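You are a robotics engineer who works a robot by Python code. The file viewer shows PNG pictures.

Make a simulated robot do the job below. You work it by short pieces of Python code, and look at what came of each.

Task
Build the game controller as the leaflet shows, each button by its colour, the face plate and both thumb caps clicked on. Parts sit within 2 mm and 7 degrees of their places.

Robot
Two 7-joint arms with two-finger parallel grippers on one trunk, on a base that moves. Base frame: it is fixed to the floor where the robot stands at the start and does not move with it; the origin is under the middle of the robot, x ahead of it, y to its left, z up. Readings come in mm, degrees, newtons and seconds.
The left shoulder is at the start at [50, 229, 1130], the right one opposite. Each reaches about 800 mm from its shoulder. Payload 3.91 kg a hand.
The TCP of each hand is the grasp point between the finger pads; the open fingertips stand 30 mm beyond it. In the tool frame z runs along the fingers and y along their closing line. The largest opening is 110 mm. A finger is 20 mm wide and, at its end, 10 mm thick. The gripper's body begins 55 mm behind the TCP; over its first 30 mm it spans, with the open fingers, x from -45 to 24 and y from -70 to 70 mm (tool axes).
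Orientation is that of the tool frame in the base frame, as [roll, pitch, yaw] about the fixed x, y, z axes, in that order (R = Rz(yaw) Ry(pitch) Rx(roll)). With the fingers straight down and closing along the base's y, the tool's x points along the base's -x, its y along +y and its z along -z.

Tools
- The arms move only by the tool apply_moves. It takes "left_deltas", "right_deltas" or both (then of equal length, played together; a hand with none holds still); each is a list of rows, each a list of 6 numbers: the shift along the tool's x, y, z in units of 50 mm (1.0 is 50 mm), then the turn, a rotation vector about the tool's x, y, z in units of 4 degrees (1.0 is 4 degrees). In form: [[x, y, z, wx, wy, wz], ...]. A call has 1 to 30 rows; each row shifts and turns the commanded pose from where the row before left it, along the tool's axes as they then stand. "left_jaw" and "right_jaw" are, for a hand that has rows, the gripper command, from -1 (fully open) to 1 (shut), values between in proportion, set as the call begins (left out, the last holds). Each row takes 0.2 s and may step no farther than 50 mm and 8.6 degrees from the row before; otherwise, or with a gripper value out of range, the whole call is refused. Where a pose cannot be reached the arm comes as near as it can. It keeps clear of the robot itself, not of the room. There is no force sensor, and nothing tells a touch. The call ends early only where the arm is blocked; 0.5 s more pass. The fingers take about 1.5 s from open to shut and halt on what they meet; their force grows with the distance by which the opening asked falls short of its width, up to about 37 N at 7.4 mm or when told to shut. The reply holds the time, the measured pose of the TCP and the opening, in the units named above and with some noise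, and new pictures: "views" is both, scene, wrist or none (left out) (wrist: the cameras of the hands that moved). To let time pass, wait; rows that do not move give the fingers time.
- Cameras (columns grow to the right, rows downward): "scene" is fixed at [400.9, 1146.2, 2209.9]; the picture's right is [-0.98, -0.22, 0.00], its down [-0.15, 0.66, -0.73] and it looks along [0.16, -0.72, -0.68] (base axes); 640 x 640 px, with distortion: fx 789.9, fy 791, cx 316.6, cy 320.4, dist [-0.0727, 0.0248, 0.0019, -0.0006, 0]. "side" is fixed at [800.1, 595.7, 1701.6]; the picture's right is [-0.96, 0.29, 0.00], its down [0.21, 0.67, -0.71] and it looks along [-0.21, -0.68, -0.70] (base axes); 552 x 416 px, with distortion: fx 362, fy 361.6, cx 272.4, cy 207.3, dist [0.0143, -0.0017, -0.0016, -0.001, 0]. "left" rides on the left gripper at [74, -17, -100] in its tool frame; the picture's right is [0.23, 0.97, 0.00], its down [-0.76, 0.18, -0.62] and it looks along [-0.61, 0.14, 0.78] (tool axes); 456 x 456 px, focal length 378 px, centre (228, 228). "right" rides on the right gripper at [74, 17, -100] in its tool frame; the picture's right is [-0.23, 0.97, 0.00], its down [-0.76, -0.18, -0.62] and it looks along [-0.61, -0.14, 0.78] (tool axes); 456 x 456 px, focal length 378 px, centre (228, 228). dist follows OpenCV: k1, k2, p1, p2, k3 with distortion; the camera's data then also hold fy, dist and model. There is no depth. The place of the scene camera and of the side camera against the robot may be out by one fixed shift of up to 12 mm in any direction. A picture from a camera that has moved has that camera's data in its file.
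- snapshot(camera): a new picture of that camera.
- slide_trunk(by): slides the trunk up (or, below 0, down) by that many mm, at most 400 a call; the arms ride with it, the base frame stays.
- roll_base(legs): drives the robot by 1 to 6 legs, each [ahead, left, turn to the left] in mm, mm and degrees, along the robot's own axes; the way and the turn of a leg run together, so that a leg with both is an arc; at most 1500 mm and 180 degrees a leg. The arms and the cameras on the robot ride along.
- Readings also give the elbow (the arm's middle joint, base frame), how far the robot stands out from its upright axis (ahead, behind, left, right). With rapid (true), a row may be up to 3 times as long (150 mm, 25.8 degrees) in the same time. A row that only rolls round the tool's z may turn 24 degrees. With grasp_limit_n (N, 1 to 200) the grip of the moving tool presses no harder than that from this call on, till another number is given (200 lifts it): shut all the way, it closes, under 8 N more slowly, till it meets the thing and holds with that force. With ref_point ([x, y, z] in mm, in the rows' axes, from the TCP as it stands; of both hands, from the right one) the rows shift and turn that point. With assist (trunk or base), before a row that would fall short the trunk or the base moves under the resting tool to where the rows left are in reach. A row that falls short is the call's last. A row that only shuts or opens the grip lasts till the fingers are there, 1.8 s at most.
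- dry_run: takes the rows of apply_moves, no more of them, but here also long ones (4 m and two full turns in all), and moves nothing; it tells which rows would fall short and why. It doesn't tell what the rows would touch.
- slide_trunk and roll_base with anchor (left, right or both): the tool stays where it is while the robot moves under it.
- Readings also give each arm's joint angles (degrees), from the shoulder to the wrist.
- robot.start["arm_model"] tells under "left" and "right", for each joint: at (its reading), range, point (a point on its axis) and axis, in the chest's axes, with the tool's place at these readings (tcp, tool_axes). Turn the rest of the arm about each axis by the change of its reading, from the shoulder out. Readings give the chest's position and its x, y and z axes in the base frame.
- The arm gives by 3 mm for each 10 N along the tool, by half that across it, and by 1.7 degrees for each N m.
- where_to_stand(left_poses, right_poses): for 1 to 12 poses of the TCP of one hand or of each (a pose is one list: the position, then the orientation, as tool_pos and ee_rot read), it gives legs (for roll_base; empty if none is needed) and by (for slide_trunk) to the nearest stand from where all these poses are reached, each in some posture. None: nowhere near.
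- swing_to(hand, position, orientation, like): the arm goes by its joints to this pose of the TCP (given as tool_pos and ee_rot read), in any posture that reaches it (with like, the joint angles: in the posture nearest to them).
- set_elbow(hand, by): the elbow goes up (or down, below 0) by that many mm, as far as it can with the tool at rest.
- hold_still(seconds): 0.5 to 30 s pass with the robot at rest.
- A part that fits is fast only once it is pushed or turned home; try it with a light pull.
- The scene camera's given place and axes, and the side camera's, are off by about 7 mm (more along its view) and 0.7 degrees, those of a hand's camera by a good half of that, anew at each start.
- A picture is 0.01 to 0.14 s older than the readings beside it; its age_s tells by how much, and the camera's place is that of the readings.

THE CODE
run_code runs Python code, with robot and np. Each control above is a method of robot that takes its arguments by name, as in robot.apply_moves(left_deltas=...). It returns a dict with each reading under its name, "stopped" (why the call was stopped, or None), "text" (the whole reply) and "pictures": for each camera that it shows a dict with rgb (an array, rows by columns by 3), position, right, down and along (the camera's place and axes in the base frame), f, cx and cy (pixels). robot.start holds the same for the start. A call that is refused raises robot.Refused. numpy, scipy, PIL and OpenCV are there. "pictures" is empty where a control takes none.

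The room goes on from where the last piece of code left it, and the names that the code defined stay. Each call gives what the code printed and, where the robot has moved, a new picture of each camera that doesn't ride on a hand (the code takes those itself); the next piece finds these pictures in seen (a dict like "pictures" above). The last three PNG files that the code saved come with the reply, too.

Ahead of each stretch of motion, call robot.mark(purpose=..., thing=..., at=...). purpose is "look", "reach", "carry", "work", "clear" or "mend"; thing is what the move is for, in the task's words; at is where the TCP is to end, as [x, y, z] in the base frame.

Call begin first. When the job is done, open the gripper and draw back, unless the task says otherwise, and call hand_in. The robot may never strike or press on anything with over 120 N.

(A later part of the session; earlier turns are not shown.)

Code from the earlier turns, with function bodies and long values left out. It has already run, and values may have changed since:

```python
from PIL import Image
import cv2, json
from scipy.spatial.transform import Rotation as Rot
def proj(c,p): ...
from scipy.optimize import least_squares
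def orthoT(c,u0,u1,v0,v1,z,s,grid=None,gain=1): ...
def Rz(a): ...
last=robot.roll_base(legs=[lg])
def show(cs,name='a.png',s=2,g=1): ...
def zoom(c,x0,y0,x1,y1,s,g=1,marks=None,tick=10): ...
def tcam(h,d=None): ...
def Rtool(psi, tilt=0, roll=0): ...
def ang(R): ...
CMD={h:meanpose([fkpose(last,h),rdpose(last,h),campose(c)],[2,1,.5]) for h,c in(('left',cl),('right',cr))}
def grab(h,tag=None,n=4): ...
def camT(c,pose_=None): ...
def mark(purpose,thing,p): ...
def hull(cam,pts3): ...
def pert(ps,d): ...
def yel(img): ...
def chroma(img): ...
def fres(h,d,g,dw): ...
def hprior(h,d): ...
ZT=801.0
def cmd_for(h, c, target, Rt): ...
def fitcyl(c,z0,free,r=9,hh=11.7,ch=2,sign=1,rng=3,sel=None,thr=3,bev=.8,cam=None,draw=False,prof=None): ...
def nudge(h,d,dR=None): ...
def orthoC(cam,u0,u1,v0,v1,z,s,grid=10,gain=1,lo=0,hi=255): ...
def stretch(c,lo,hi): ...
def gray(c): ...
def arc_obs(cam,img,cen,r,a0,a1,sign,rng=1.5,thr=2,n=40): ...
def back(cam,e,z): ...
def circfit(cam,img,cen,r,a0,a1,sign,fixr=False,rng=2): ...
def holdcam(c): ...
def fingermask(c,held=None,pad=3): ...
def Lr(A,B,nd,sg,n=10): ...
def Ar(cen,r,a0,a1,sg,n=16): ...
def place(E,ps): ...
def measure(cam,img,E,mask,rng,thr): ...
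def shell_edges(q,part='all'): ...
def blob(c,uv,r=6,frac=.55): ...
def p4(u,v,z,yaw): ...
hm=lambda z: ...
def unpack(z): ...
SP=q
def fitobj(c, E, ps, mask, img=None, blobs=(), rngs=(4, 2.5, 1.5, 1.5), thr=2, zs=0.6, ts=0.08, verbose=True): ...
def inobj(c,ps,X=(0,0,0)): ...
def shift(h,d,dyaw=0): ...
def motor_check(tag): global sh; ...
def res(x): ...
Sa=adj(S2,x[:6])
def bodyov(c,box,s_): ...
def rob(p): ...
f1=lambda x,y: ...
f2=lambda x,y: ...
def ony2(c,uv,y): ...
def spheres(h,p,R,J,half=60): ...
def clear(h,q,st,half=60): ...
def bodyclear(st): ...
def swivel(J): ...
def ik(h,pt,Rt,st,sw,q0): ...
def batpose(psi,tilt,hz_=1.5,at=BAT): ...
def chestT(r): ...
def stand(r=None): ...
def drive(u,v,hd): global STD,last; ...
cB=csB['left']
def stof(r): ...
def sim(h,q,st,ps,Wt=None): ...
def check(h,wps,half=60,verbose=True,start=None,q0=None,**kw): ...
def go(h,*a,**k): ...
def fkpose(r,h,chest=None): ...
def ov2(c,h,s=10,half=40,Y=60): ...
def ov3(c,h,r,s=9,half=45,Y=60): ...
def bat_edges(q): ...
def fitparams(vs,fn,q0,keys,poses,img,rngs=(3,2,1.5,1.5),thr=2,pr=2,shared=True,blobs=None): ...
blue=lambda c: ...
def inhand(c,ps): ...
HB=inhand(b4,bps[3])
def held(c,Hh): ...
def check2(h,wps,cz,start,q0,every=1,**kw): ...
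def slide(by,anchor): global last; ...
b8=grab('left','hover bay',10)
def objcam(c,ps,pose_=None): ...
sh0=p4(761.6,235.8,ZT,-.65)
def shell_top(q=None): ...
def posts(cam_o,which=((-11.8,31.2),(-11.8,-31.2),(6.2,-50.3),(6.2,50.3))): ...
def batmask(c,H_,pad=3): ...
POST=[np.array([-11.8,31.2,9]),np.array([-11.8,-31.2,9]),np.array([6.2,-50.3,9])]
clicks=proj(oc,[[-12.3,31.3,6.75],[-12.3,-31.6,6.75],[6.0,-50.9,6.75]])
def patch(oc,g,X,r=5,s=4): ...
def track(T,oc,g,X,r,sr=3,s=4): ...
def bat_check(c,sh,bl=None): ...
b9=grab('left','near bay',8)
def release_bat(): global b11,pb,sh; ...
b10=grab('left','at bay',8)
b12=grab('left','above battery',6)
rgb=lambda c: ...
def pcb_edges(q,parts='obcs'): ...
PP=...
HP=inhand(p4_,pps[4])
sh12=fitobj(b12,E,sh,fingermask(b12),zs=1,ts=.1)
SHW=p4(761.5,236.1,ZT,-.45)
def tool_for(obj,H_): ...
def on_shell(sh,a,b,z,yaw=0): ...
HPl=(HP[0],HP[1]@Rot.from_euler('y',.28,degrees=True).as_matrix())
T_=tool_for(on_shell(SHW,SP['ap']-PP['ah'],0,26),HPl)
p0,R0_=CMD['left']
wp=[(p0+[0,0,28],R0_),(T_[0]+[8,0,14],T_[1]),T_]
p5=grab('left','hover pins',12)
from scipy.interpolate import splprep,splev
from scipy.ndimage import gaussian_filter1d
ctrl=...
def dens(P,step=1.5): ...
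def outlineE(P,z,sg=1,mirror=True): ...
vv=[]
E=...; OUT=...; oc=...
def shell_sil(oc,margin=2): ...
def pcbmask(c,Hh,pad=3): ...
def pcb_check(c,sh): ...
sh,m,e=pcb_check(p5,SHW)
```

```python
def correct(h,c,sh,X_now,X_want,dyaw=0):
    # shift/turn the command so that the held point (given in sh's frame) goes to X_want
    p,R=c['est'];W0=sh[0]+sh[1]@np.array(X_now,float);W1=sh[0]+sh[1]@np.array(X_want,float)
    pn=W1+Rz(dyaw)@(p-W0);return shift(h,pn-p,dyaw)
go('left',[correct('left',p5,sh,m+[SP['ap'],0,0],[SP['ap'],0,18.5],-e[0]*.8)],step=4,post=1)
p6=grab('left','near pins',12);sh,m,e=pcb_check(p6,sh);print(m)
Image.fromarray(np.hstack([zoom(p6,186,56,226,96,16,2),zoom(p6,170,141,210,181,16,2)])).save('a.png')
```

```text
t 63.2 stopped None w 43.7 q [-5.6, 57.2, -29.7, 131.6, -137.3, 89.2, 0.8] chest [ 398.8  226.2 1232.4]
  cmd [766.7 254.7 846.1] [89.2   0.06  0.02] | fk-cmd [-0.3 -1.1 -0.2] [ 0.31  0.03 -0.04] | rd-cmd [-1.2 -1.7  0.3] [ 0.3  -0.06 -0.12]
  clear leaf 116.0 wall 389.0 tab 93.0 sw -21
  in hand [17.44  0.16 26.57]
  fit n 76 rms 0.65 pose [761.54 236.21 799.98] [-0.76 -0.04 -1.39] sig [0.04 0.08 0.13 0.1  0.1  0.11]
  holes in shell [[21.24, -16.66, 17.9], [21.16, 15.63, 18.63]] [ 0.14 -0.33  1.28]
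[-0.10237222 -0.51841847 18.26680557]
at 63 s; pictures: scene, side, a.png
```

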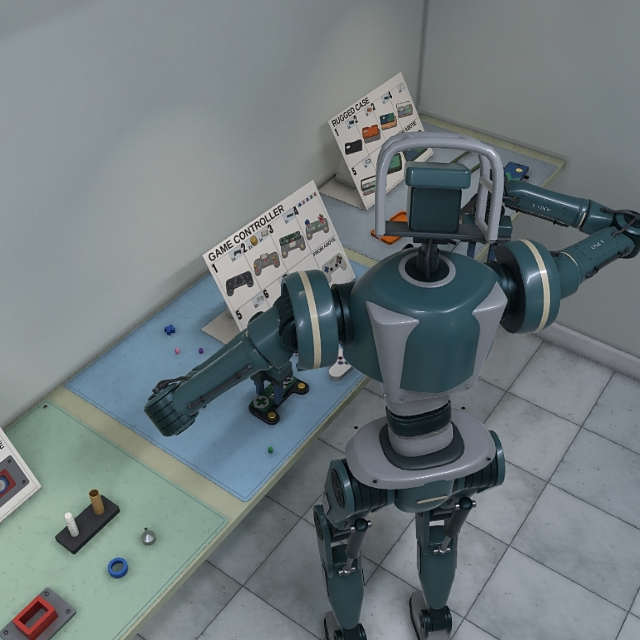

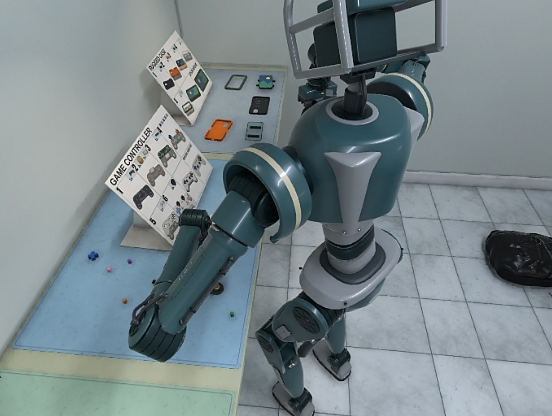

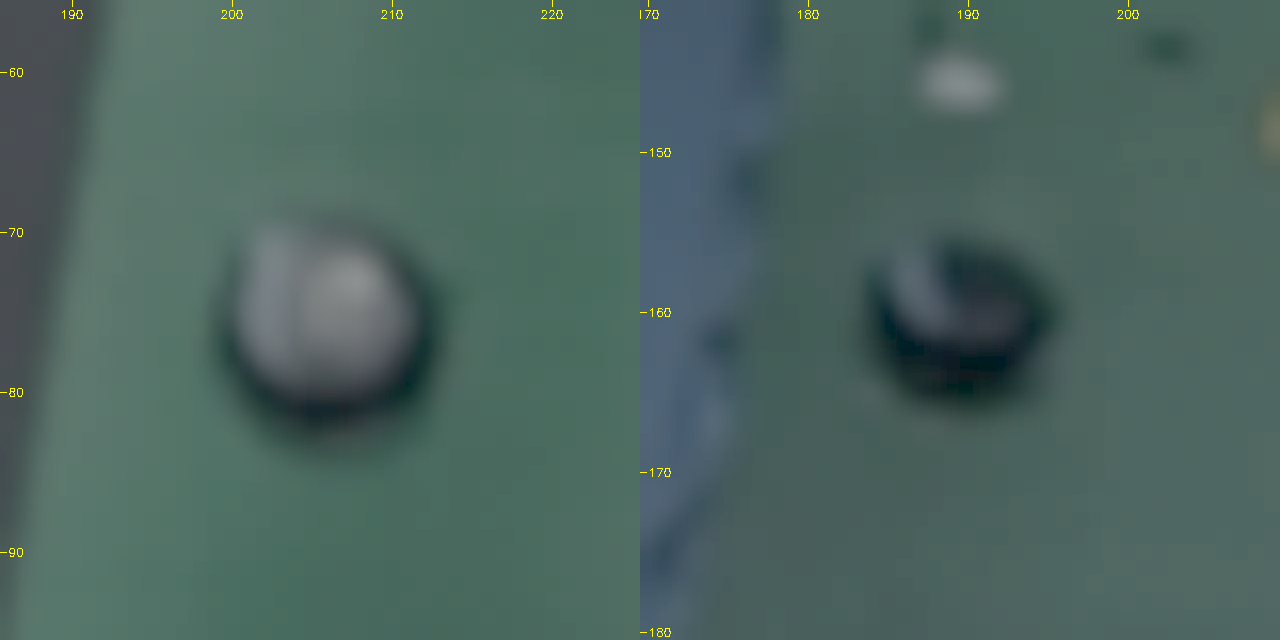

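```python
def fitobj(c,E,ps,mask,img=None,blobs=(),rngs=(4,2.5,1.5,1.5),thr=2,zs=.6,ts=.08,verbose=True):
    cam=camT(c,c['est']);img=gray(c) if img is None else img;d=np.zeros(6)
    for rg in rngs:
        e,n,ok=measure(cam,img,place(E,pert(ps,d)),mask,rg,thr)
        def re(d): return ((proj(cam,place(E,pert(ps,d))[:,:3])-e)*n).sum(1)[ok]
        w=np.ones(ok.sum())
        for sc_ in(rg/2,rg/3.5):
            w=1/np.sqrt(1+(re(d)/max(sc_,.35))**2)
            def rs(d):
                p2=pert(ps,d);r=list(re(d)*w/.45)
                for X,uv in blobs: r+=list((proj(cam,p2[0]+p2[1]@X)[0]-uv)/.25)
                return np.r_[r,d/[5,5,zs,ts,ts,5]]
            s=least_squares(rs,d,method='lm');d=s.x
    sg=np.sqrt(np.diag(np.linalg.inv(s.jac.T@s.jac)));p2=pert(ps,d);r=re(d)
    if verbose: print('  fit n',ok.sum(),'mad',round(np.median(np.abs(r)),2),'out',(np.abs(r)>.8).sum(),'pose',p2[0].round(2),Rot.from_matrix(p2[1]).as_euler('ZYX',degrees=True).round(2),'sig',sg.round(2))
    c['pts']=proj(cam,place(E,p2)[ok,:3]);return p2
SHW=p4(761.7,236.3,800.3,-.6)
sh,m,e=pcb_check(p6,SHW);print(m)
go('left',[shift('left',[.2,.6,-1.2]),shift('left',[.2,.6,-5])],step=2,post=1,ease=False,rnd=0)
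p7=grab('left','on pins',10);sh,m,e=pcb_check(p7,SHW);print(m)
Image.fromarray(np.hstack([zoom(p7,186,56,226,96,16,1.6),zoom(p7,170,141,210,181,16,1.6)])).save('a.png')
```

```text
in hand [17.43  0.15 26.56]
  fit n 76 mad 0.1 out 3 pose [761.52 236.46 800.81] [-0.76  0.03  0.03] sig [0.04 0.09 0.12 0.07 0.1  0.1 ]
  holes in shell [[21.24, -16.47, 17.53], [21.17, 15.83, 17.45]] [ 0.13 -0.44 -0.14]
[-0.09708008 -0.32135747 17.48628426]
t 64.1 stopped None w 43.7 q [-5.9, 57.0, -30.0, 130.9, -137.8, 88.4, 0.5] chest [ 398.9  226.2 1232.4]
  cmd [766.9 255.3 841.1] [89.2   0.06  0.02] | fk-cmd [-0.4 -1.4  0. ] [ 0.32 -0.06  0.01] | rd-cmd [-0.7 -1.4  1. ] [ 0.3  -0.06 -0.12]
  clear leaf 114.0 wall 389.0 tab 88.0 sw -21
  in hand [17.48  0.15 26.44]
  fit n 89 mad 0.13 out 3 pose [761.49 236.26 799.8 ] [-0.68  0.02 -0.03] sig [0.03 0.09 0.1  0.06 0.1  0.09]
  holes in shell [[21.54, -16.01, 13.74], [21.49, 16.29, 13.6]] [ 0.08 -0.32 -0.25]
[ 0.21459003  0.13844029 13.66873944]
at 64 s; pictures: scene, side, a.png
```

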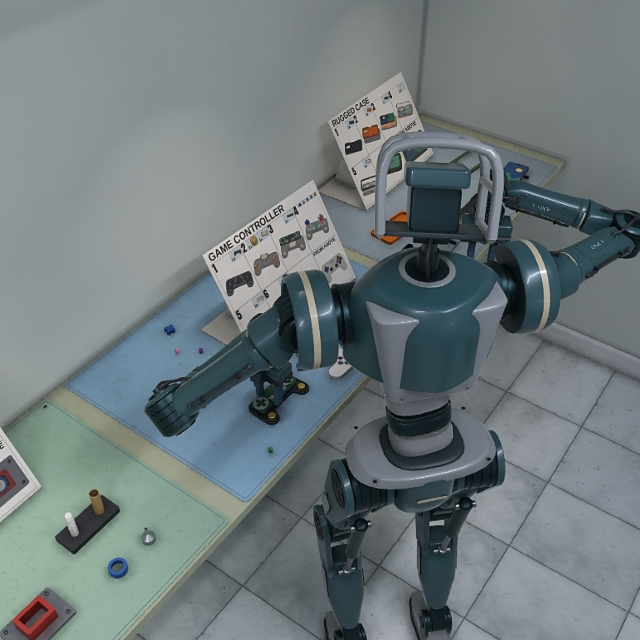

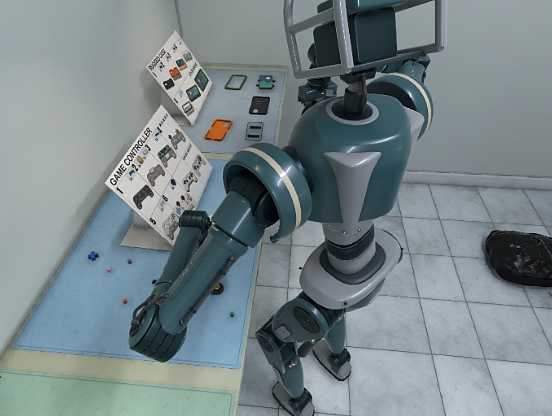

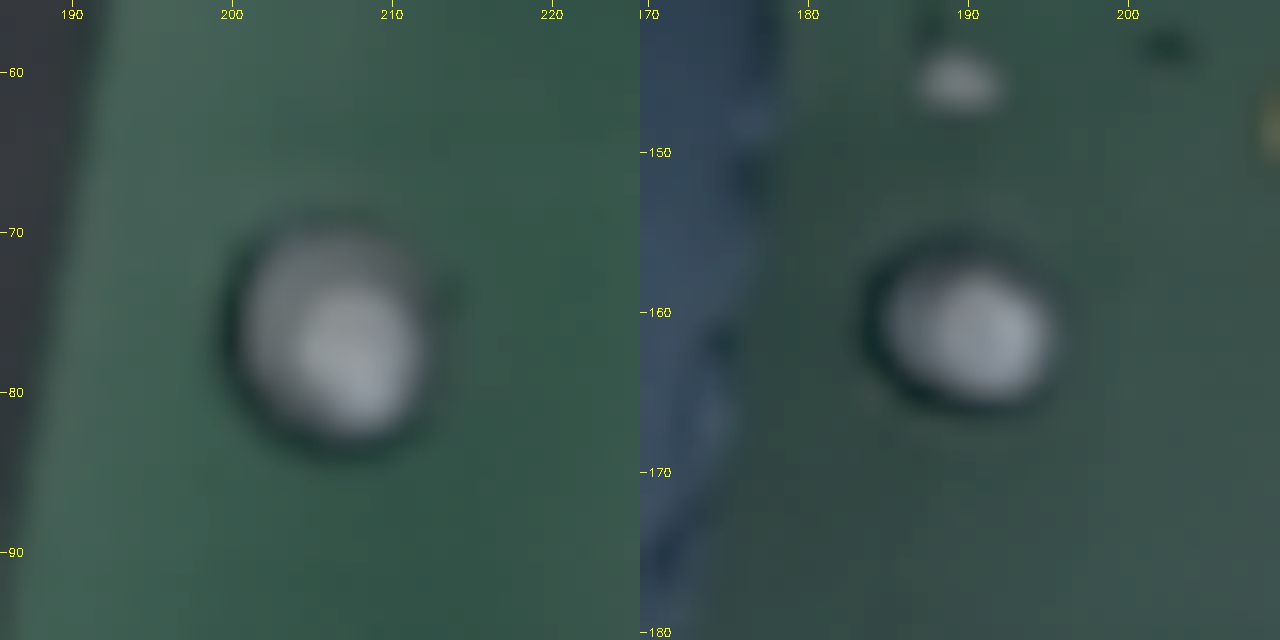

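```python
go('left',[shift('left',[-.15,0,-4.3])],step=2.2,post=1,ease=False,rnd=0)
p8=grab('left','pcb down',10);sh,m,e=pcb_check(p8,SHW);print(m)
Image.fromarray(zoom(p8,130,0,456,290,4,1.5)).save('a.png')
```

```text
t 64.8 stopped None w 43.7 q [-5.9, 56.8, -30.3, 130.4, -138.3, 88.0, 0.3] chest [ 398.5  226.2 1232.6]
  cmd [766.7 255.3 836.8] [89.2   0.06  0.02] | fk-cmd [ 0.7 -1.7  1.5] [ 0.3  -0.08 -0.17] | rd-cmd [-0.  -1.3  2.5] [ 0.3  -0.06 -0.12]
  clear leaf 112.0 wall 389.0 tab 85.0 sw -21
  in hand [17.46  0.16 26.49]
  fit n 73 mad 0.13 out 2 pose [762.18 236.5  800.96] [-0.72  0.03 -0.  ] sig [0.04 0.1  0.11 0.1  0.1  0.1 ]
  holes in shell [[21.52, -16.15, 9.79], [21.46, 16.15, 9.65]] [ 0.11 -0.5  -0.25]
[ 0.19244141 -0.00036392  9.72249215]
at 65 s; pictures: scene, side, a.png
```

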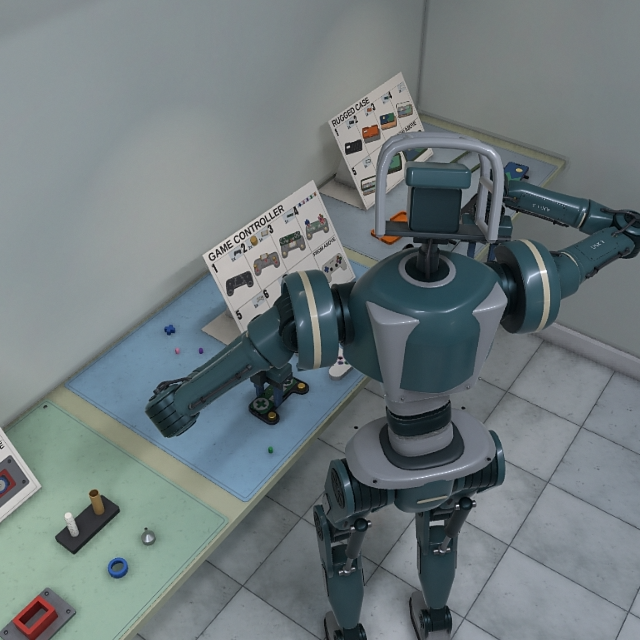

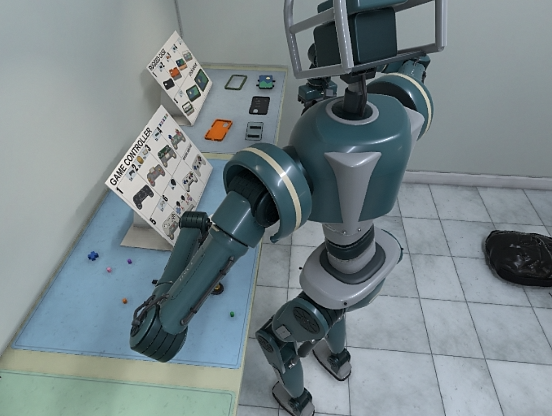

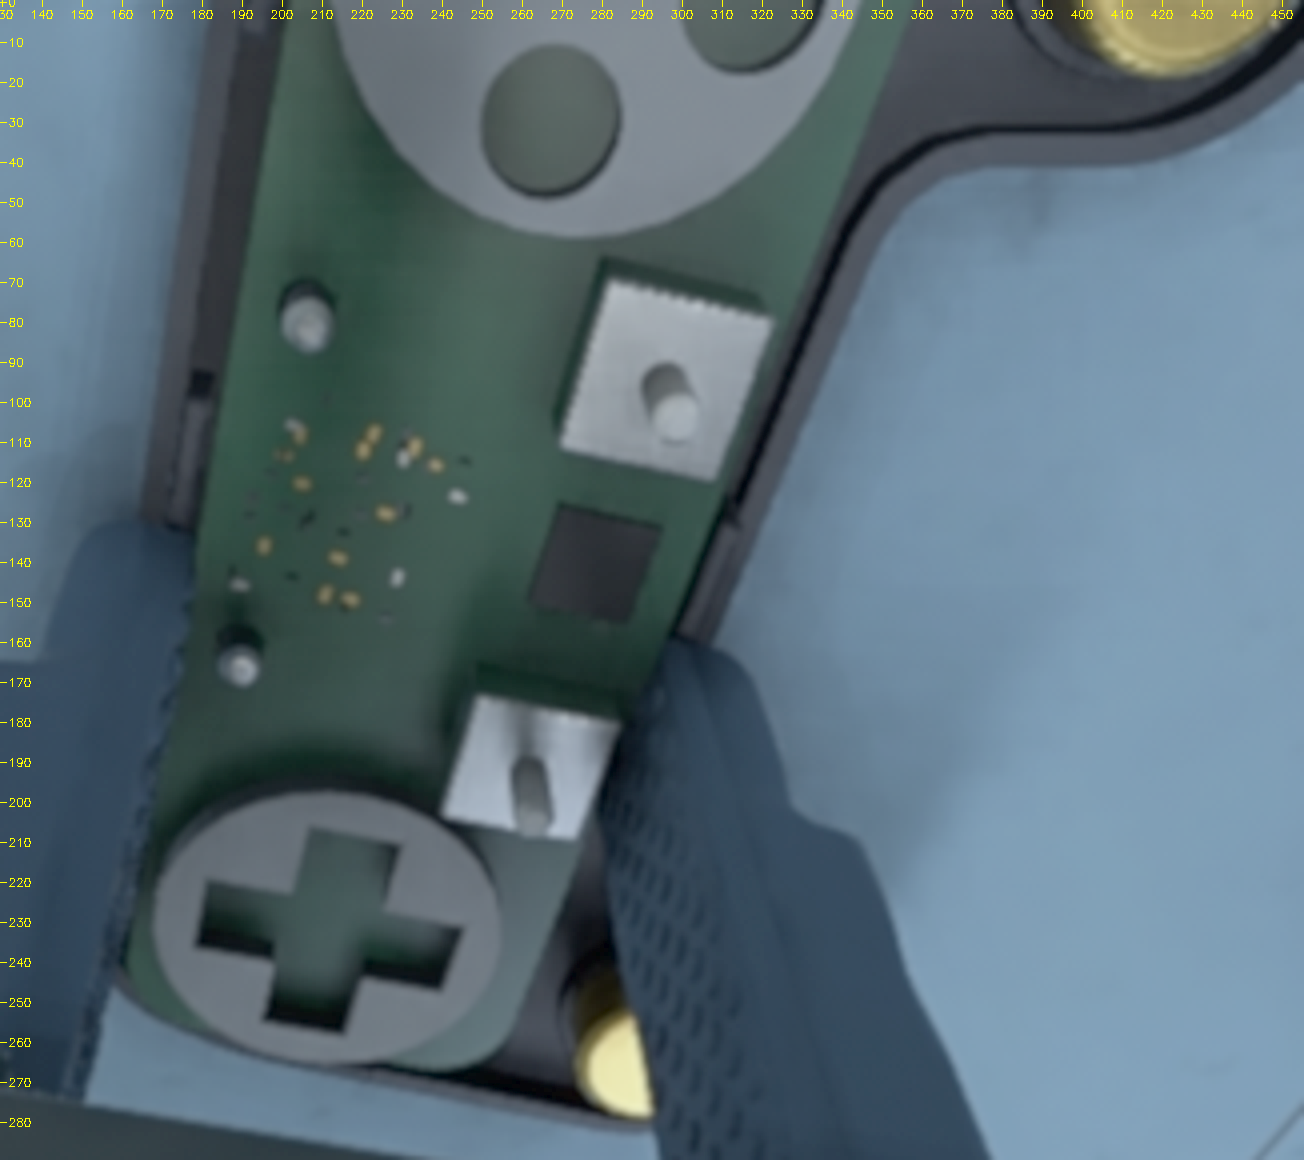

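```python
mark('clear','circuit board',[770,255,865])
go('left',[],w=52,post=1)
p9=grab('left','pcb released',10)
pc=fitobj(p9,pcb_edges(PP),held(p8,HP),fingermask(p9),img=rgb(p9),zs=1,ts=1)
sh=fitobj(p9,shell_sil(objcam(p9,sh)),SHW,pcbmask(p9,HP),zs=.7,ts=.1,thr=4)
print('pcb in shell',(sh[1].T@(pc[0]-sh[0])).round(2),Rot.from_matrix(sh[1].T@pc[1]).as_euler('ZYX',degrees=True).round(2))
PCBW=pc
Image.fromarray(np.hstack([orthoC(camT(cB),1100,1155,185,240,ZT+11,12,gain=1.6),orthoT(Sa,1100,1155,185,240,ZT+11,12,10,1.6)])).save('a.png')
```

```text
t 65.4 stopped None w 51.5 q [-5.8, 56.8, -30.3, 130.4, -138.2, 88.1, 0.3] chest [ 398.7  226.2 1232.4]
  cmd [766.7 255.3 836.8] [89.2   0.06  0.02] | fk-cmd [ 0.8 -1.9  1.7] [ 0.3  -0.05 -0.15] | rd-cmd [ 0.4 -1.4  2.6] [ 0.3  -0.06 -0.12]
  clear leaf 112.0 wall 389.0 tab 86.0 sw -21
  fit n 213 mad 0.13 out 2 pose [766.52 236.41 812.23] [-0.61 -0.59 -0.24] sig [0.02 0.04 0.1  0.1  0.18 0.03]
  fit n 77 mad 0.13 out 2 pose [761.95 236.61 801.  ] [-0.62  0.05 -0.03] sig [0.03 0.09 0.1  0.09 0.1  0.09]
pcb in shell [ 4.57 -0.16 11.23] [ 0.01 -0.64 -0.21]
at 65 s; pictures: scene, side, a.png
```

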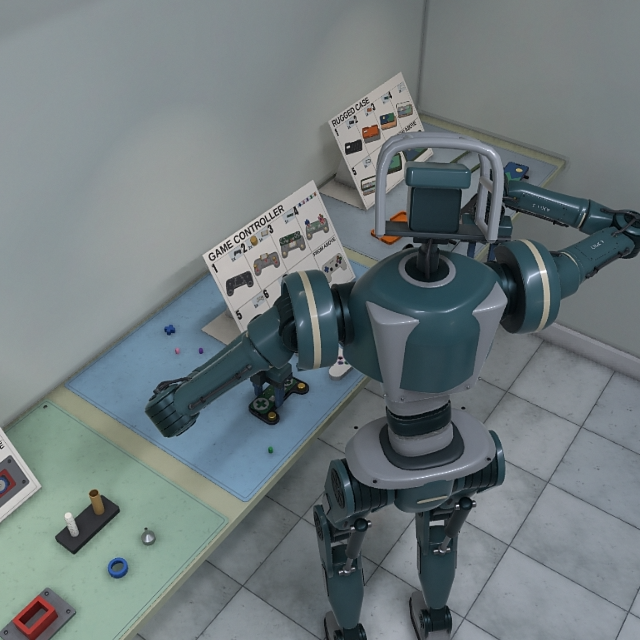

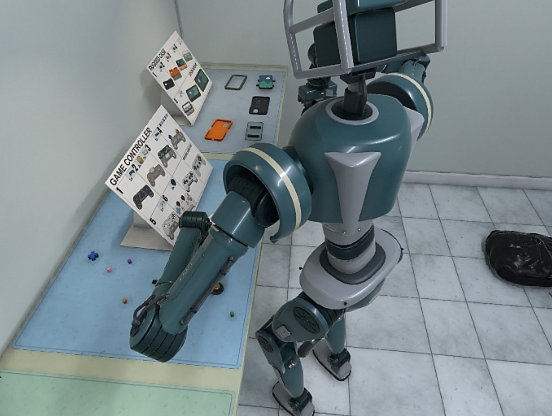

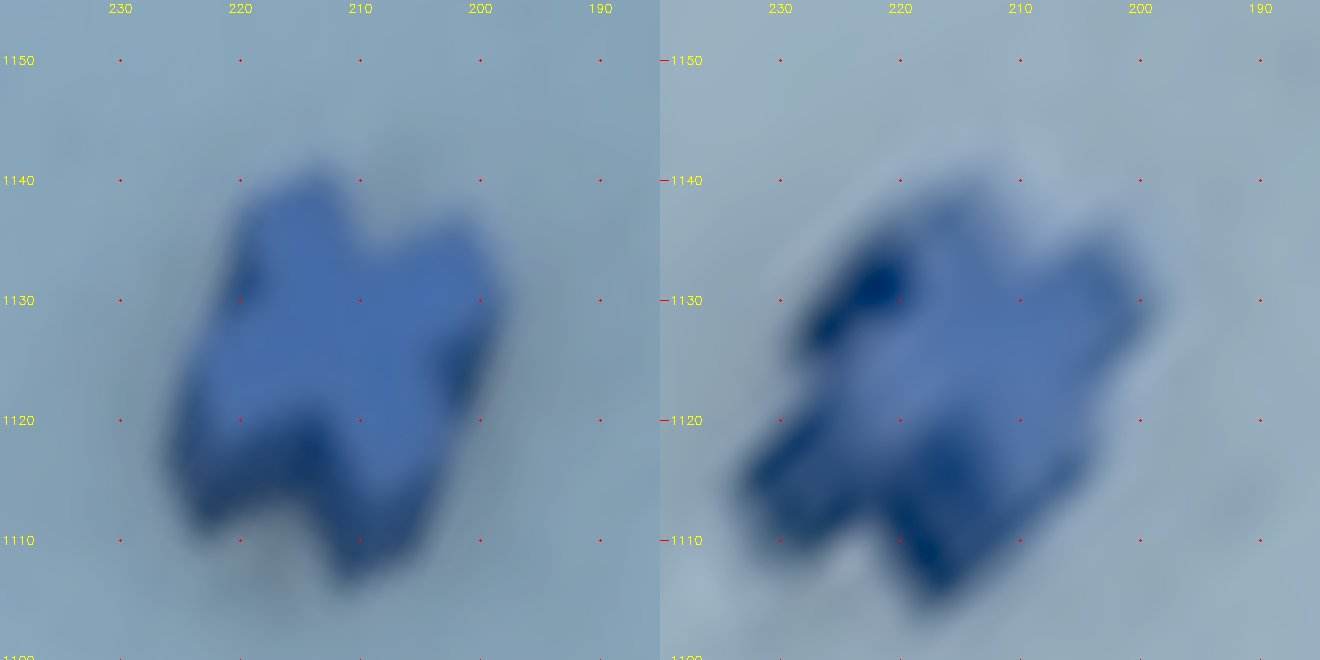

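```python
p0,R0_=CMD['left']
wpd=[(p0+[0,0,32],R0_),([1010,305,885],Rtool(108)),([1126.5,211,868],Rtool(116.5))]
e_,q_=check('left',wpd,rnd=22)
check('left',[([1126.5,211,837],Rtool(116.5))],start=e_,q0=q_)
go('left',wpd+[([1126.5,211,837],Rtool(116.5))],dry=True,rnd=22)
```

```text
[769. 256. 858.] [89.  0.  0.] [  -5.   59.  -28.  133. -135.   90.    1.] sw -20 leaf 120.0 120 wall 387.0 tab 105.0
[803. 263. 871.] [92.  0.  0.] [  -5.   62.  -23.  130. -129.   89.   -0.] sw -16 leaf 108.0 112 wall 353.0 tab 118.0
[841. 270. 874.] [95.  0.  0.] [  -4.   65.  -20.  125. -124.   87.   -4.] sw -13 leaf 78.0 109 wall 314.0 tab 121.0
[879. 278. 876.] [98.  0.  0.] [  -2.   66.  -17.  119. -121.   86.   -7.] sw -12 leaf 48.0 116 wall 275.0 tab 123.0
[918. 286. 879.] [101.   0.   0.] [   1.   66.  -16.  112. -118.   86.  -11.] sw -13 leaf 30.0 114 wall 236.0 tab 126.0
[956. 294. 881.] [104.   0.   0.] [   5.   65.  -16.  104. -117.   87.  -15.] sw -14 leaf 35.0 123 wall 198.0 tab 128.0
[995. 301. 884.] [107.   0.   0.] [  11.   63.  -17.   95. -117.   88.  -19.] sw -17 leaf 59.0 138 wall 159.0 tab 131.0
[1031.  288.  882.] [110.  -0.   0.] [  21.   58.  -21.   85. -120.   91.  -22.] sw -24 leaf 78.0 143 wall 122.0 tab 129.0
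[1061.  264.  878.] [112.  -0.   0.] [  31.   51.  -24.   74. -125.   92.  -24.] sw -30 leaf 64.0 146 wall 88.0 tab 125.0
[1092.  239.  873.] [114.  -0.   0.] [  40.   45.  -28.   61. -129.   91.  -27.] sw -35 leaf 59.0 153 wall 55.0 tab 120.0
[1116.  220.  870.] [116.  -0.   0.] [  48.   40.  -30.   48. -132.   88.  -30.] sw -39 leaf 65.0 138 wall 29.0 tab 117.0
[1126.  211.  868.] [116.  -0.   0.] [  52.   37.  -31.   41. -133.   87.  -32.] sw -41 leaf 61.0 133 wall 17.0 tab 115.0
[1126.  211.  849.] [116.  -0.   0.] [  52.   35.  -32.   37. -134.   84.  -34.] sw -41 leaf 61.0 130 wall 17.0 tab 96.0
[1126.  211.  837.] [116.  -0.   0.] [  52.   34.  -32.   34. -134.   81.  -35.] sw -41 leaf 61.0 129 wall 17.0 tab 84.0
13 every row is in reach
at 65 s; pictures: scene, side
```

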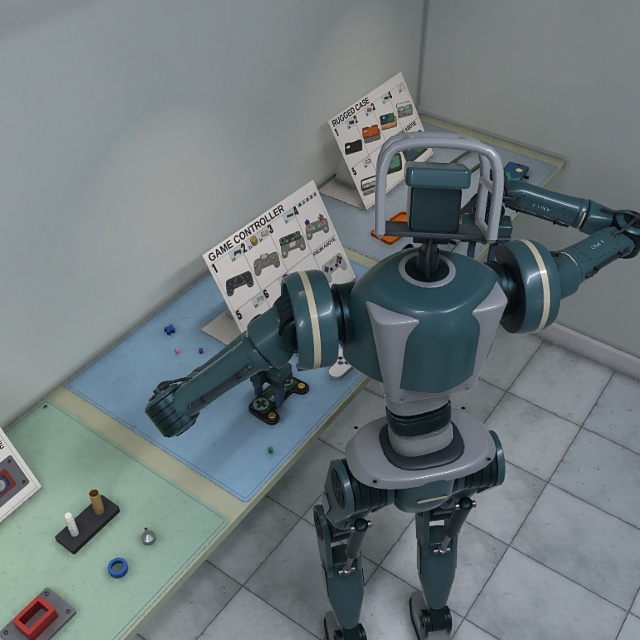

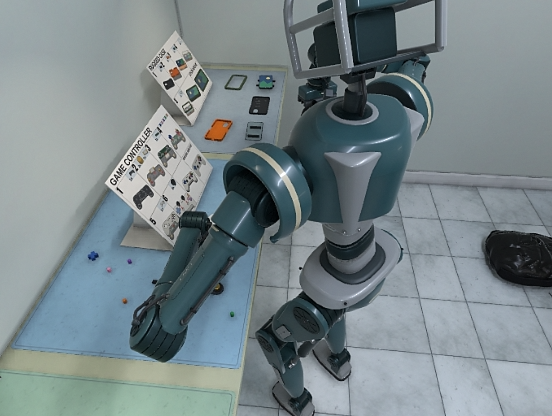

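```python
mark('reach','cross pad',[1126.5,211,837])
wpd=[(p0+[0,0,34],R0_),([915,312,882],Rtool(100)),([1010,305,882],Rtool(108)),([1124,211,866],Rtool(116.5))]
go('left',wpd,rnd=22,post=1)
d1=grab('left','hover dpad',12);show([d1],s=2,g=1.4)
Image.fromarray(orthoC(camT(d1),1100,1155,185,240,ZT+11,14,grid=5,gain=1.6)).save('b.png');print(camT(d1)['position'])
```

```text
t 68.6 stopped None w 51.5 q [52.5, 37.0, -33.6, 40.1, -131.8, 85.8, -31.5] chest [ 398.8  226.2 1232.6]
  cmd [1124.  211.  866.] [116.5  -0.    0. ] | fk-cmd [ 2.  -0.6 -1.3] [0.22 0.23 0.04] | rd-cmd [ 1.4 -1.6 -1.1] [0.2 0.1 0.2]
  clear leaf 60.0 wall 17.0 tab 112.0 sw -39
[1175.30911277  152.55664418  967.24496619]
at 69 s; pictures: scene, side, a.png, b.png
```

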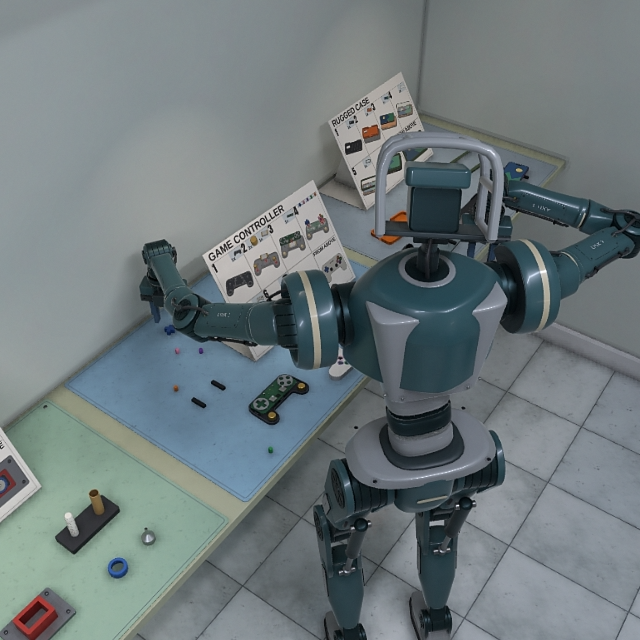

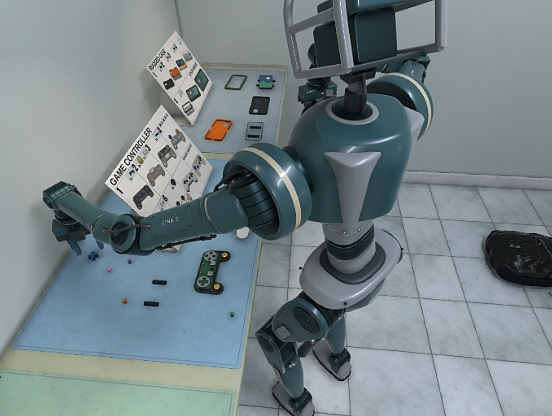

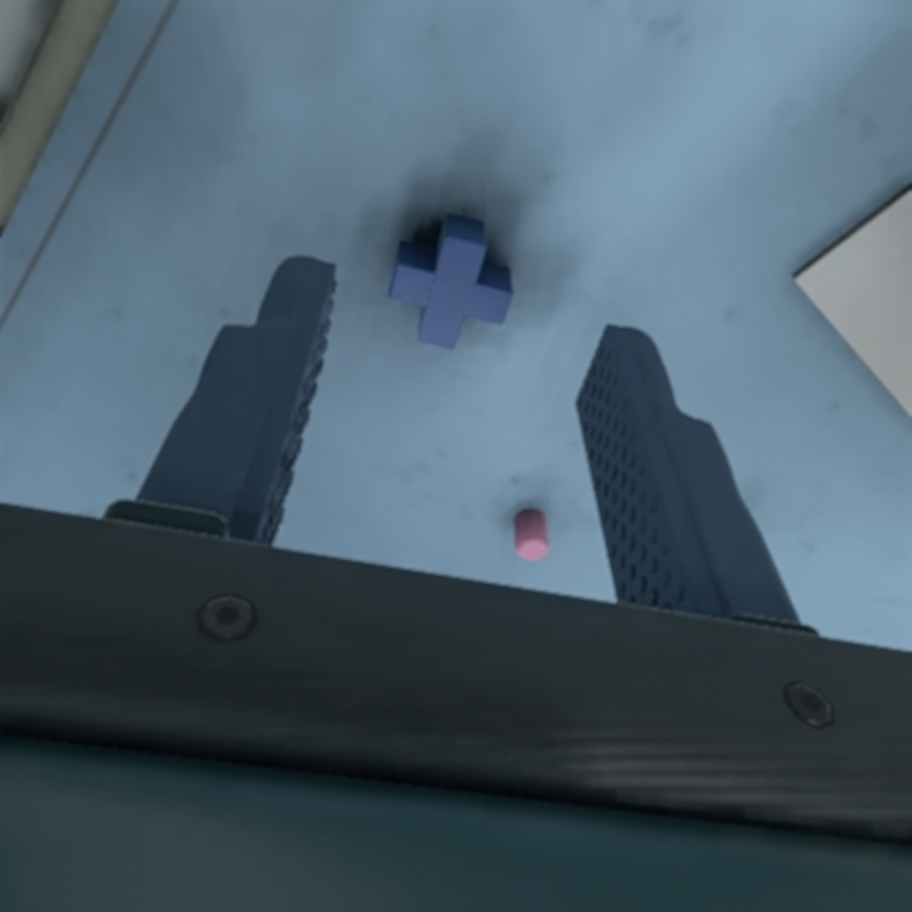

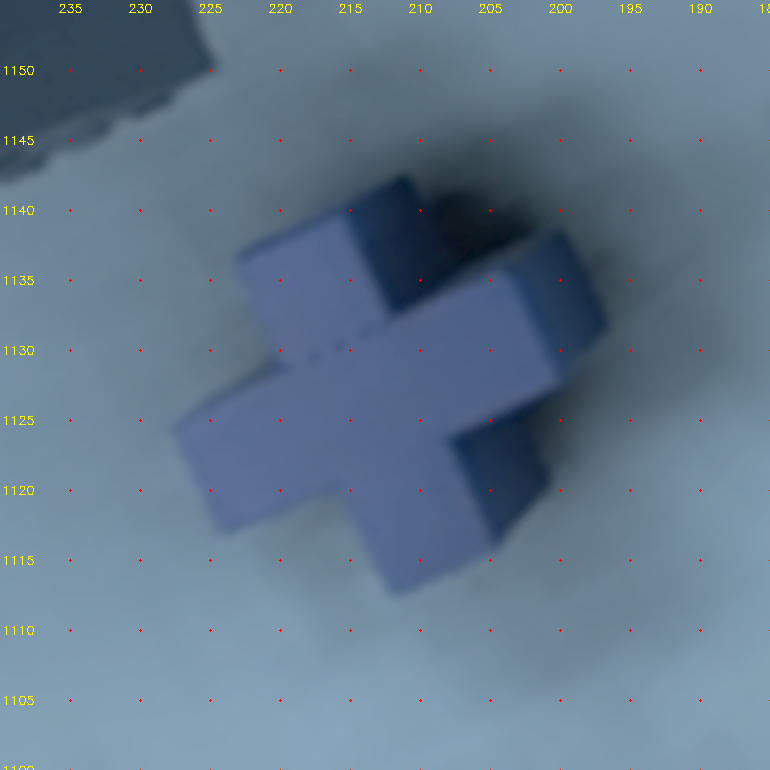

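```python
DP=dict(l=13.1,w=4.2,H=12.)
def dpad_edges(q):
    X=np.array([1,0,0]);Y=np.array([0,1,0]);E=[];C=np.array([0,0,q['H']]);l,w=q['l'],q['w']
    for A,B in((X,Y),(Y,X)):
        for s in(-1,1):
            E+=[Lr(C+s*l*A-2.8*B,C+s*l*A+2.8*B,s*A,0,6)]
            for t in(-1,1): E+=[Lr(C+s*6*A+t*w*B,C+s*11.5*A+t*w*B,t*B,0,6)]
    E+=[Lr([-2.8,-l,0],[2.8,-l,0],-Y,0,6),Lr([-11.8,-w,0],[-8,-w,0],-Y,0,5),Lr([11.8,-w,0],[9,-w,0],-Y,0,4)]
    return np.vstack(E)
DP,dps=fitparams([(d1,fingermask(d1))],dpad_edges,DP,['l','w','H'],[p4(1126.6,213.2,ZT-.4,25)],rgb,pr=2,thr=1.5)
dp=dps[0];yw=Rot.from_matrix(dp[1]).as_euler('ZYX',degrees=True)[0]
Image.fromarray(zoom(d1,180,95,270,185,9,1.6,d1['pts'])).save('a.png')
go('left',[([dp[0][0]-1.2,dp[0][1]+.8,838.3],Rtool(90+yw-.2))],w=42,step=14,post=1)
d2=grab('left','at dpad',10)
DP,dps=fitparams([(c,fingermask(c)) for c in(d1,d2)],dpad_edges,DP,['l','w','H'],[dp]*2,rgb,pr=2,thr=1.5)
dp=dps[1];print('tips in dpad',inobj(d2,dp,[0,0,30]).round(2),ang(dp[1].T@d2['est'][1]).round(2))
Image.fromarray(zoom(d2,160,120,300,230,7,1.6,d2['pts'])).save('b.png')
```

```text
{'l': (13.18, 0.07), 'w': (4.32, 0.04), 'H': (13.22, 0.21)} rms 0.43
   hover dpad 83 [1126.5   213.16  800.61] [25.07  0.   -0.02]
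t 70.0 stopped None w 41.7 q [52.9, 34.8, -34.6, 33.5, -131.7, 81.0, -35.9] chest [ 398.9  226.2 1232.6]
  cmd [1125.3  214.   838.3] [114.87  -0.     0.  ] | fk-cmd [ 1.4 -1.8 -0.8] [0.1  0.06 0.14] | rd-cmd [ 0.6 -0.9 -0.8] [0.03 0.   0.2 ]
  clear leaf 62.0 wall 18.0 tab 85.0 sw -38
{'l': (13.14, 0.05), 'w': (4.34, 0.03), 'H': (13.4, 0.14)} rms 0.49
   hover dpad 82 [1126.54  213.12  800.58] [24.86 -0.   -0.01]
   at dpad 84 [1126.29  212.37  800.65] [24.75  0.07 -0.04]
tips in dpad [0.23 0.16 6.92] [90.2   0.1   0.08]
at 70 s; pictures: scene, side, a.png, b.png
```

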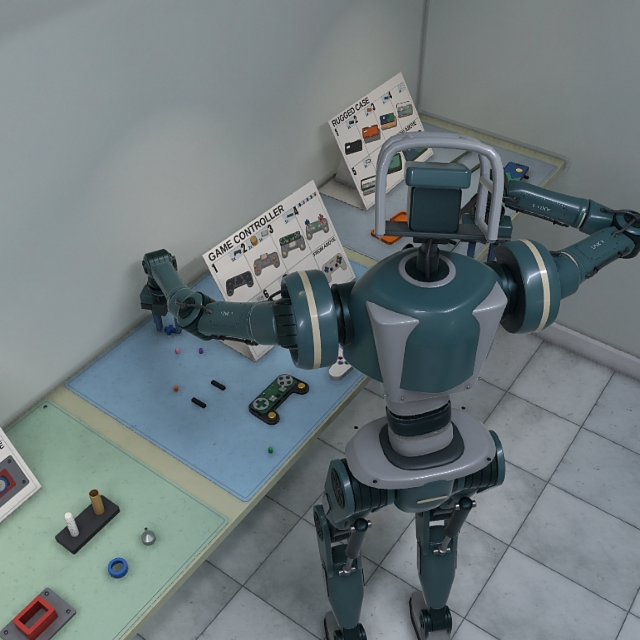

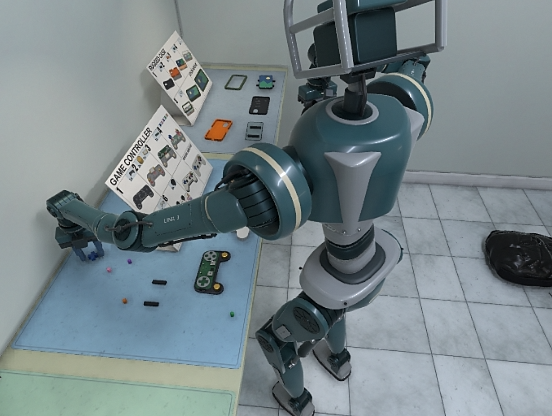

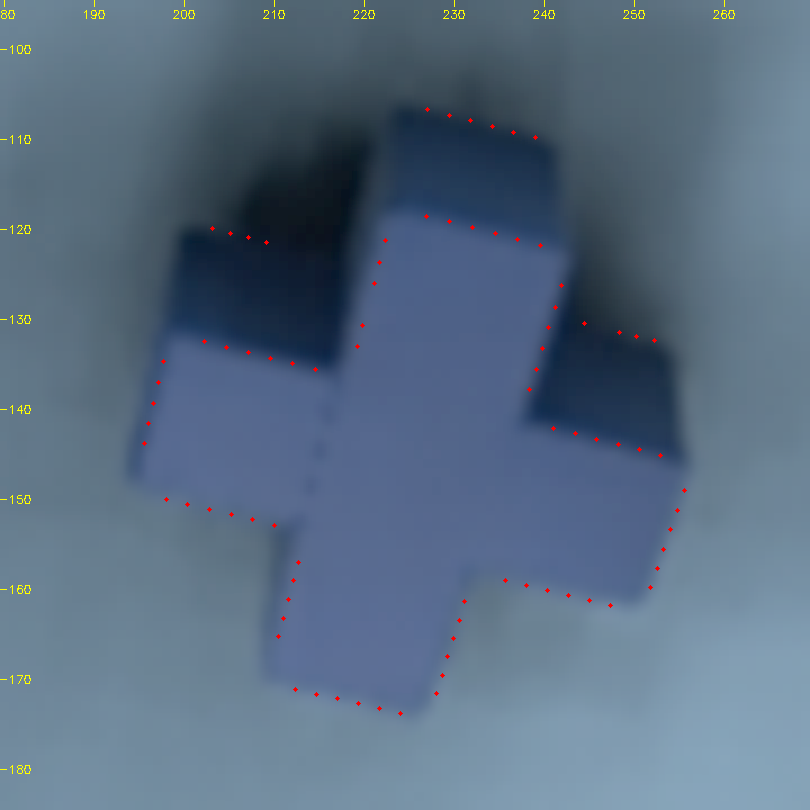

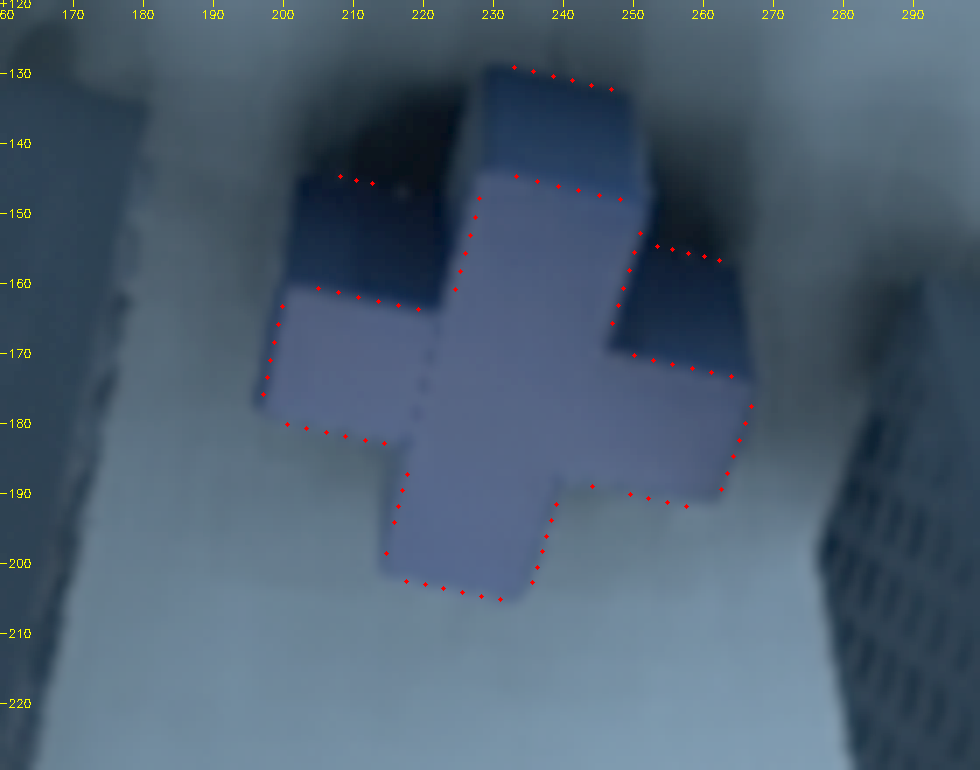

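```python
go('left',[],w=0,lim=14,post=1)
d3=grab('left','hold dpad',10)
dp3=fitobj(d3,dpad_edges(DP),dp,fingermask(d3),img=rgb(d3),zs=.3,ts=.2,thr=1.5);HD=inhand(d3,dp3);print(HD[0],ang(dp3[1].T@d3['est'][1]))
if 24<last['left_gripper_width']<27:
    PCBW=p4(766.3,236.2,812.0,-.62)
    T_=tool_for(on_shell(PCBW,1.85,46.2,19),HD);print(T_[0],ang(T_[1]))
    mark('carry','cross pad',T_[0]-[0,0,19])
    p0,R0_=CMD['left']
    wp=[(p0+[-3,3,32],R0_),([1010,305,882],Rtool(107)),([915,314,882],Rtool(99)),(T_[0]+[12,0,8],T_[1]),T_]
    e_,q_=check('left',wp,rnd=20,step=36,verbose=False);print(q_.round())
    go('left',wp,rnd=20,step=36,post=1)
    d4=grab('left','hover cross',12);show([d4],s=2.5,g=1.5)
```

```text
t 71.9 stopped None w 26.3 q [52.9, 34.8, -34.6, 33.6, -131.7, 81.0, -35.9] chest [ 398.8  226.3 1232.6]
  cmd [1125.3  214.   838.3] [114.87  -0.     0.  ] | fk-cmd [ 1.5 -2.3 -0.4] [0.03 0.   0.11] | rd-cmd [ 0.6 -1.1 -0.5] [0.03 0.   0.1 ]
  clear leaf 62.0 wall 19.0 tab 85.0 sw -38
  fit n 65 mad 0.26 out 12 pose [1126.32  212.23  800.89] [25.25  0.08 -0.18] sig [0.11 0.12 0.24 0.17 0.19 0.25]
[-0.10027108  0.12924969 37.00722073] [89.65499356  0.19609196  0.01703793]
[768.78622678 282.14802117 868.00662075] [89.03499356  0.19609196  0.01703793]
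[ -10.   69.  -27.  136. -131.   83.    4.]
t 75.4 stopped None w 26.3 q [-13.2, 65.2, -21.8, 136.2, -132.3, 85.6, 0.9] chest [ 397.9  226.  1235. ]
  cmd [768.8 282.1 868. ] [89.03  0.2   0.02] | fk-cmd [ 0.9 -0.7  2.4] [ 0.   -0.05  0.1 ] | rd-cmd [-1.8 -0.7  1.2] [-0.03  0.    0.18]
  clear leaf 140.0 wall 387.0 tab 117.0 sw -12
at 75 s; pictures: scene, side, a.png
```

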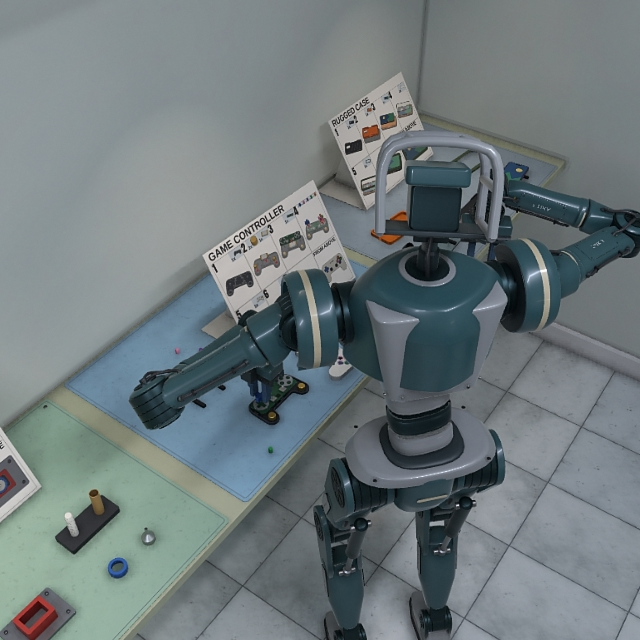

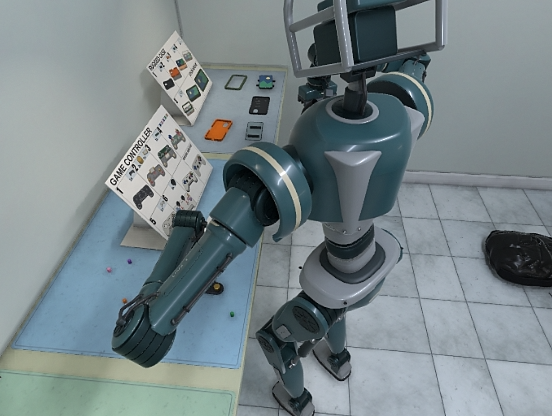

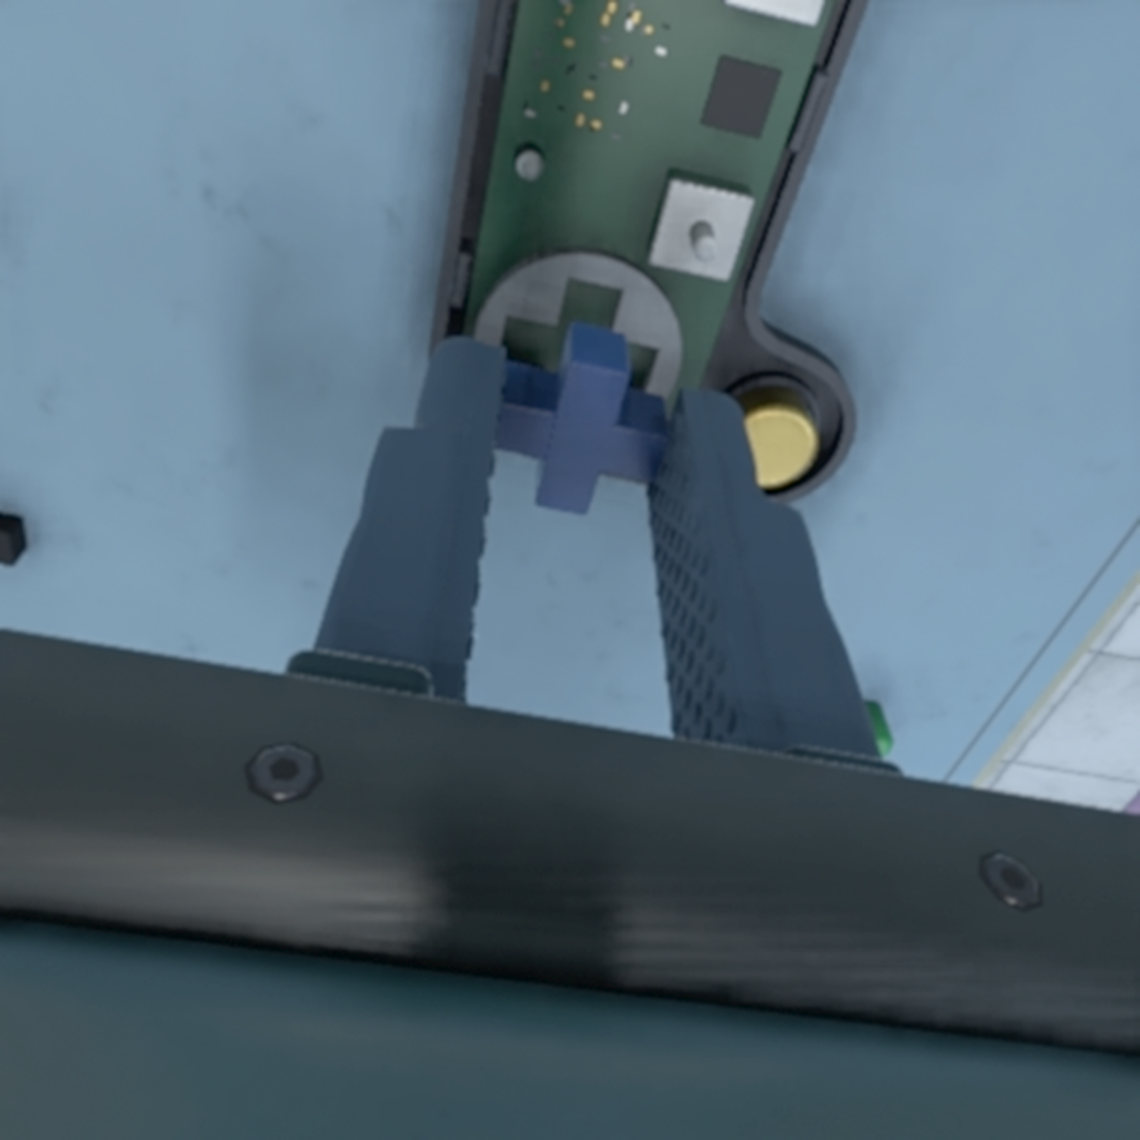

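```python
def pcb_on(q=None,parts='bcs'):
    q=q or PP;X=np.array([1,0,0]);E=[pcb_edges(q,parts)]
    for s in(-1,1): E+=[Lr([s*q['W'],-55,0],[s*q['W'],55 if s>0 else 8,0],s*X,0,30)]
    return np.vstack(E)
def dmask(c,pad=2):
    m=fingermask(c,None,pad).astype(np.uint8);cam=tcam(c['hand']);l,w,H=DP['l']+.4,DP['w']+.4,DP['H']
    for a,b in((l,w),(w,l)):
        box=np.array([[xx,yy,z] for xx in(-a,a) for yy in(-b,b) for z in(0,H)])@HD[1].T+HD[0];k=np.zeros_like(m);cv2.fillConvexPoly(k,hull(cam,box).round().astype(np.int32),1);m|=cv2.dilate(k,np.ones((2*pad+1,)*2,np.uint8))
    return m>0
def dpad_check(c,pc):
    pc=fitobj(c,pcb_on(),pc,dmask(c),img=rgb(c),zs=1,ts=.25);pts_=c['pts']
    d=fitobj(c,dpad_edges(DP),held(c,HD),fingermask(c,None,1),img=rgb(c),zs=.15,ts=.5,thr=1.5,rngs=(2,1.5));c['pts']=np.vstack([pts_,c['pts']])
    m=pc[1].T@(d[0]-pc[0])-[PP['ac'],PP['bc'],0];e=Rot.from_matrix(pc[1].T@d[1]).as_euler('ZYX',degrees=True)
    m0=pc[1].T@(held(c,HD)[0]-pc[0])-[PP['ac'],PP['bc'],0]
    print('dpad vs guide',m.round(2),e.round(2),'by grasp',m0.round(2),Rot.from_matrix(pc[1].T@held(c,HD)[1]).as_euler('ZYX',degrees=True).round(2));return pc,m,e
pc,m,e=dpad_check(d4,PCBW)
Image.fromarray(zoom(d4,170,20,330,220,6,1.5,d4['pts'])).save('a.png')
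```

```text
fit n 89 mad 0.13 out 0 pose [766.57 235.44 812.69] [-0.56 -0.04 -0.09] sig [0.05 0.07 0.22 0.22 0.22 0.1 ]
  fit n 71 mad 0.35 out 8 pose [768.58 281.45 833.09] [-1.26  0.31  0.09] sig [0.11 0.1  0.14 0.25 0.42 0.25]
dpad vs guide [-0.24 -0.04 20.47] [-0.71  0.36  0.18] by grasp [-0.35  0.13 20.39] [-0.07  0.17  0.05]
at 75 s; pictures: a.png
```

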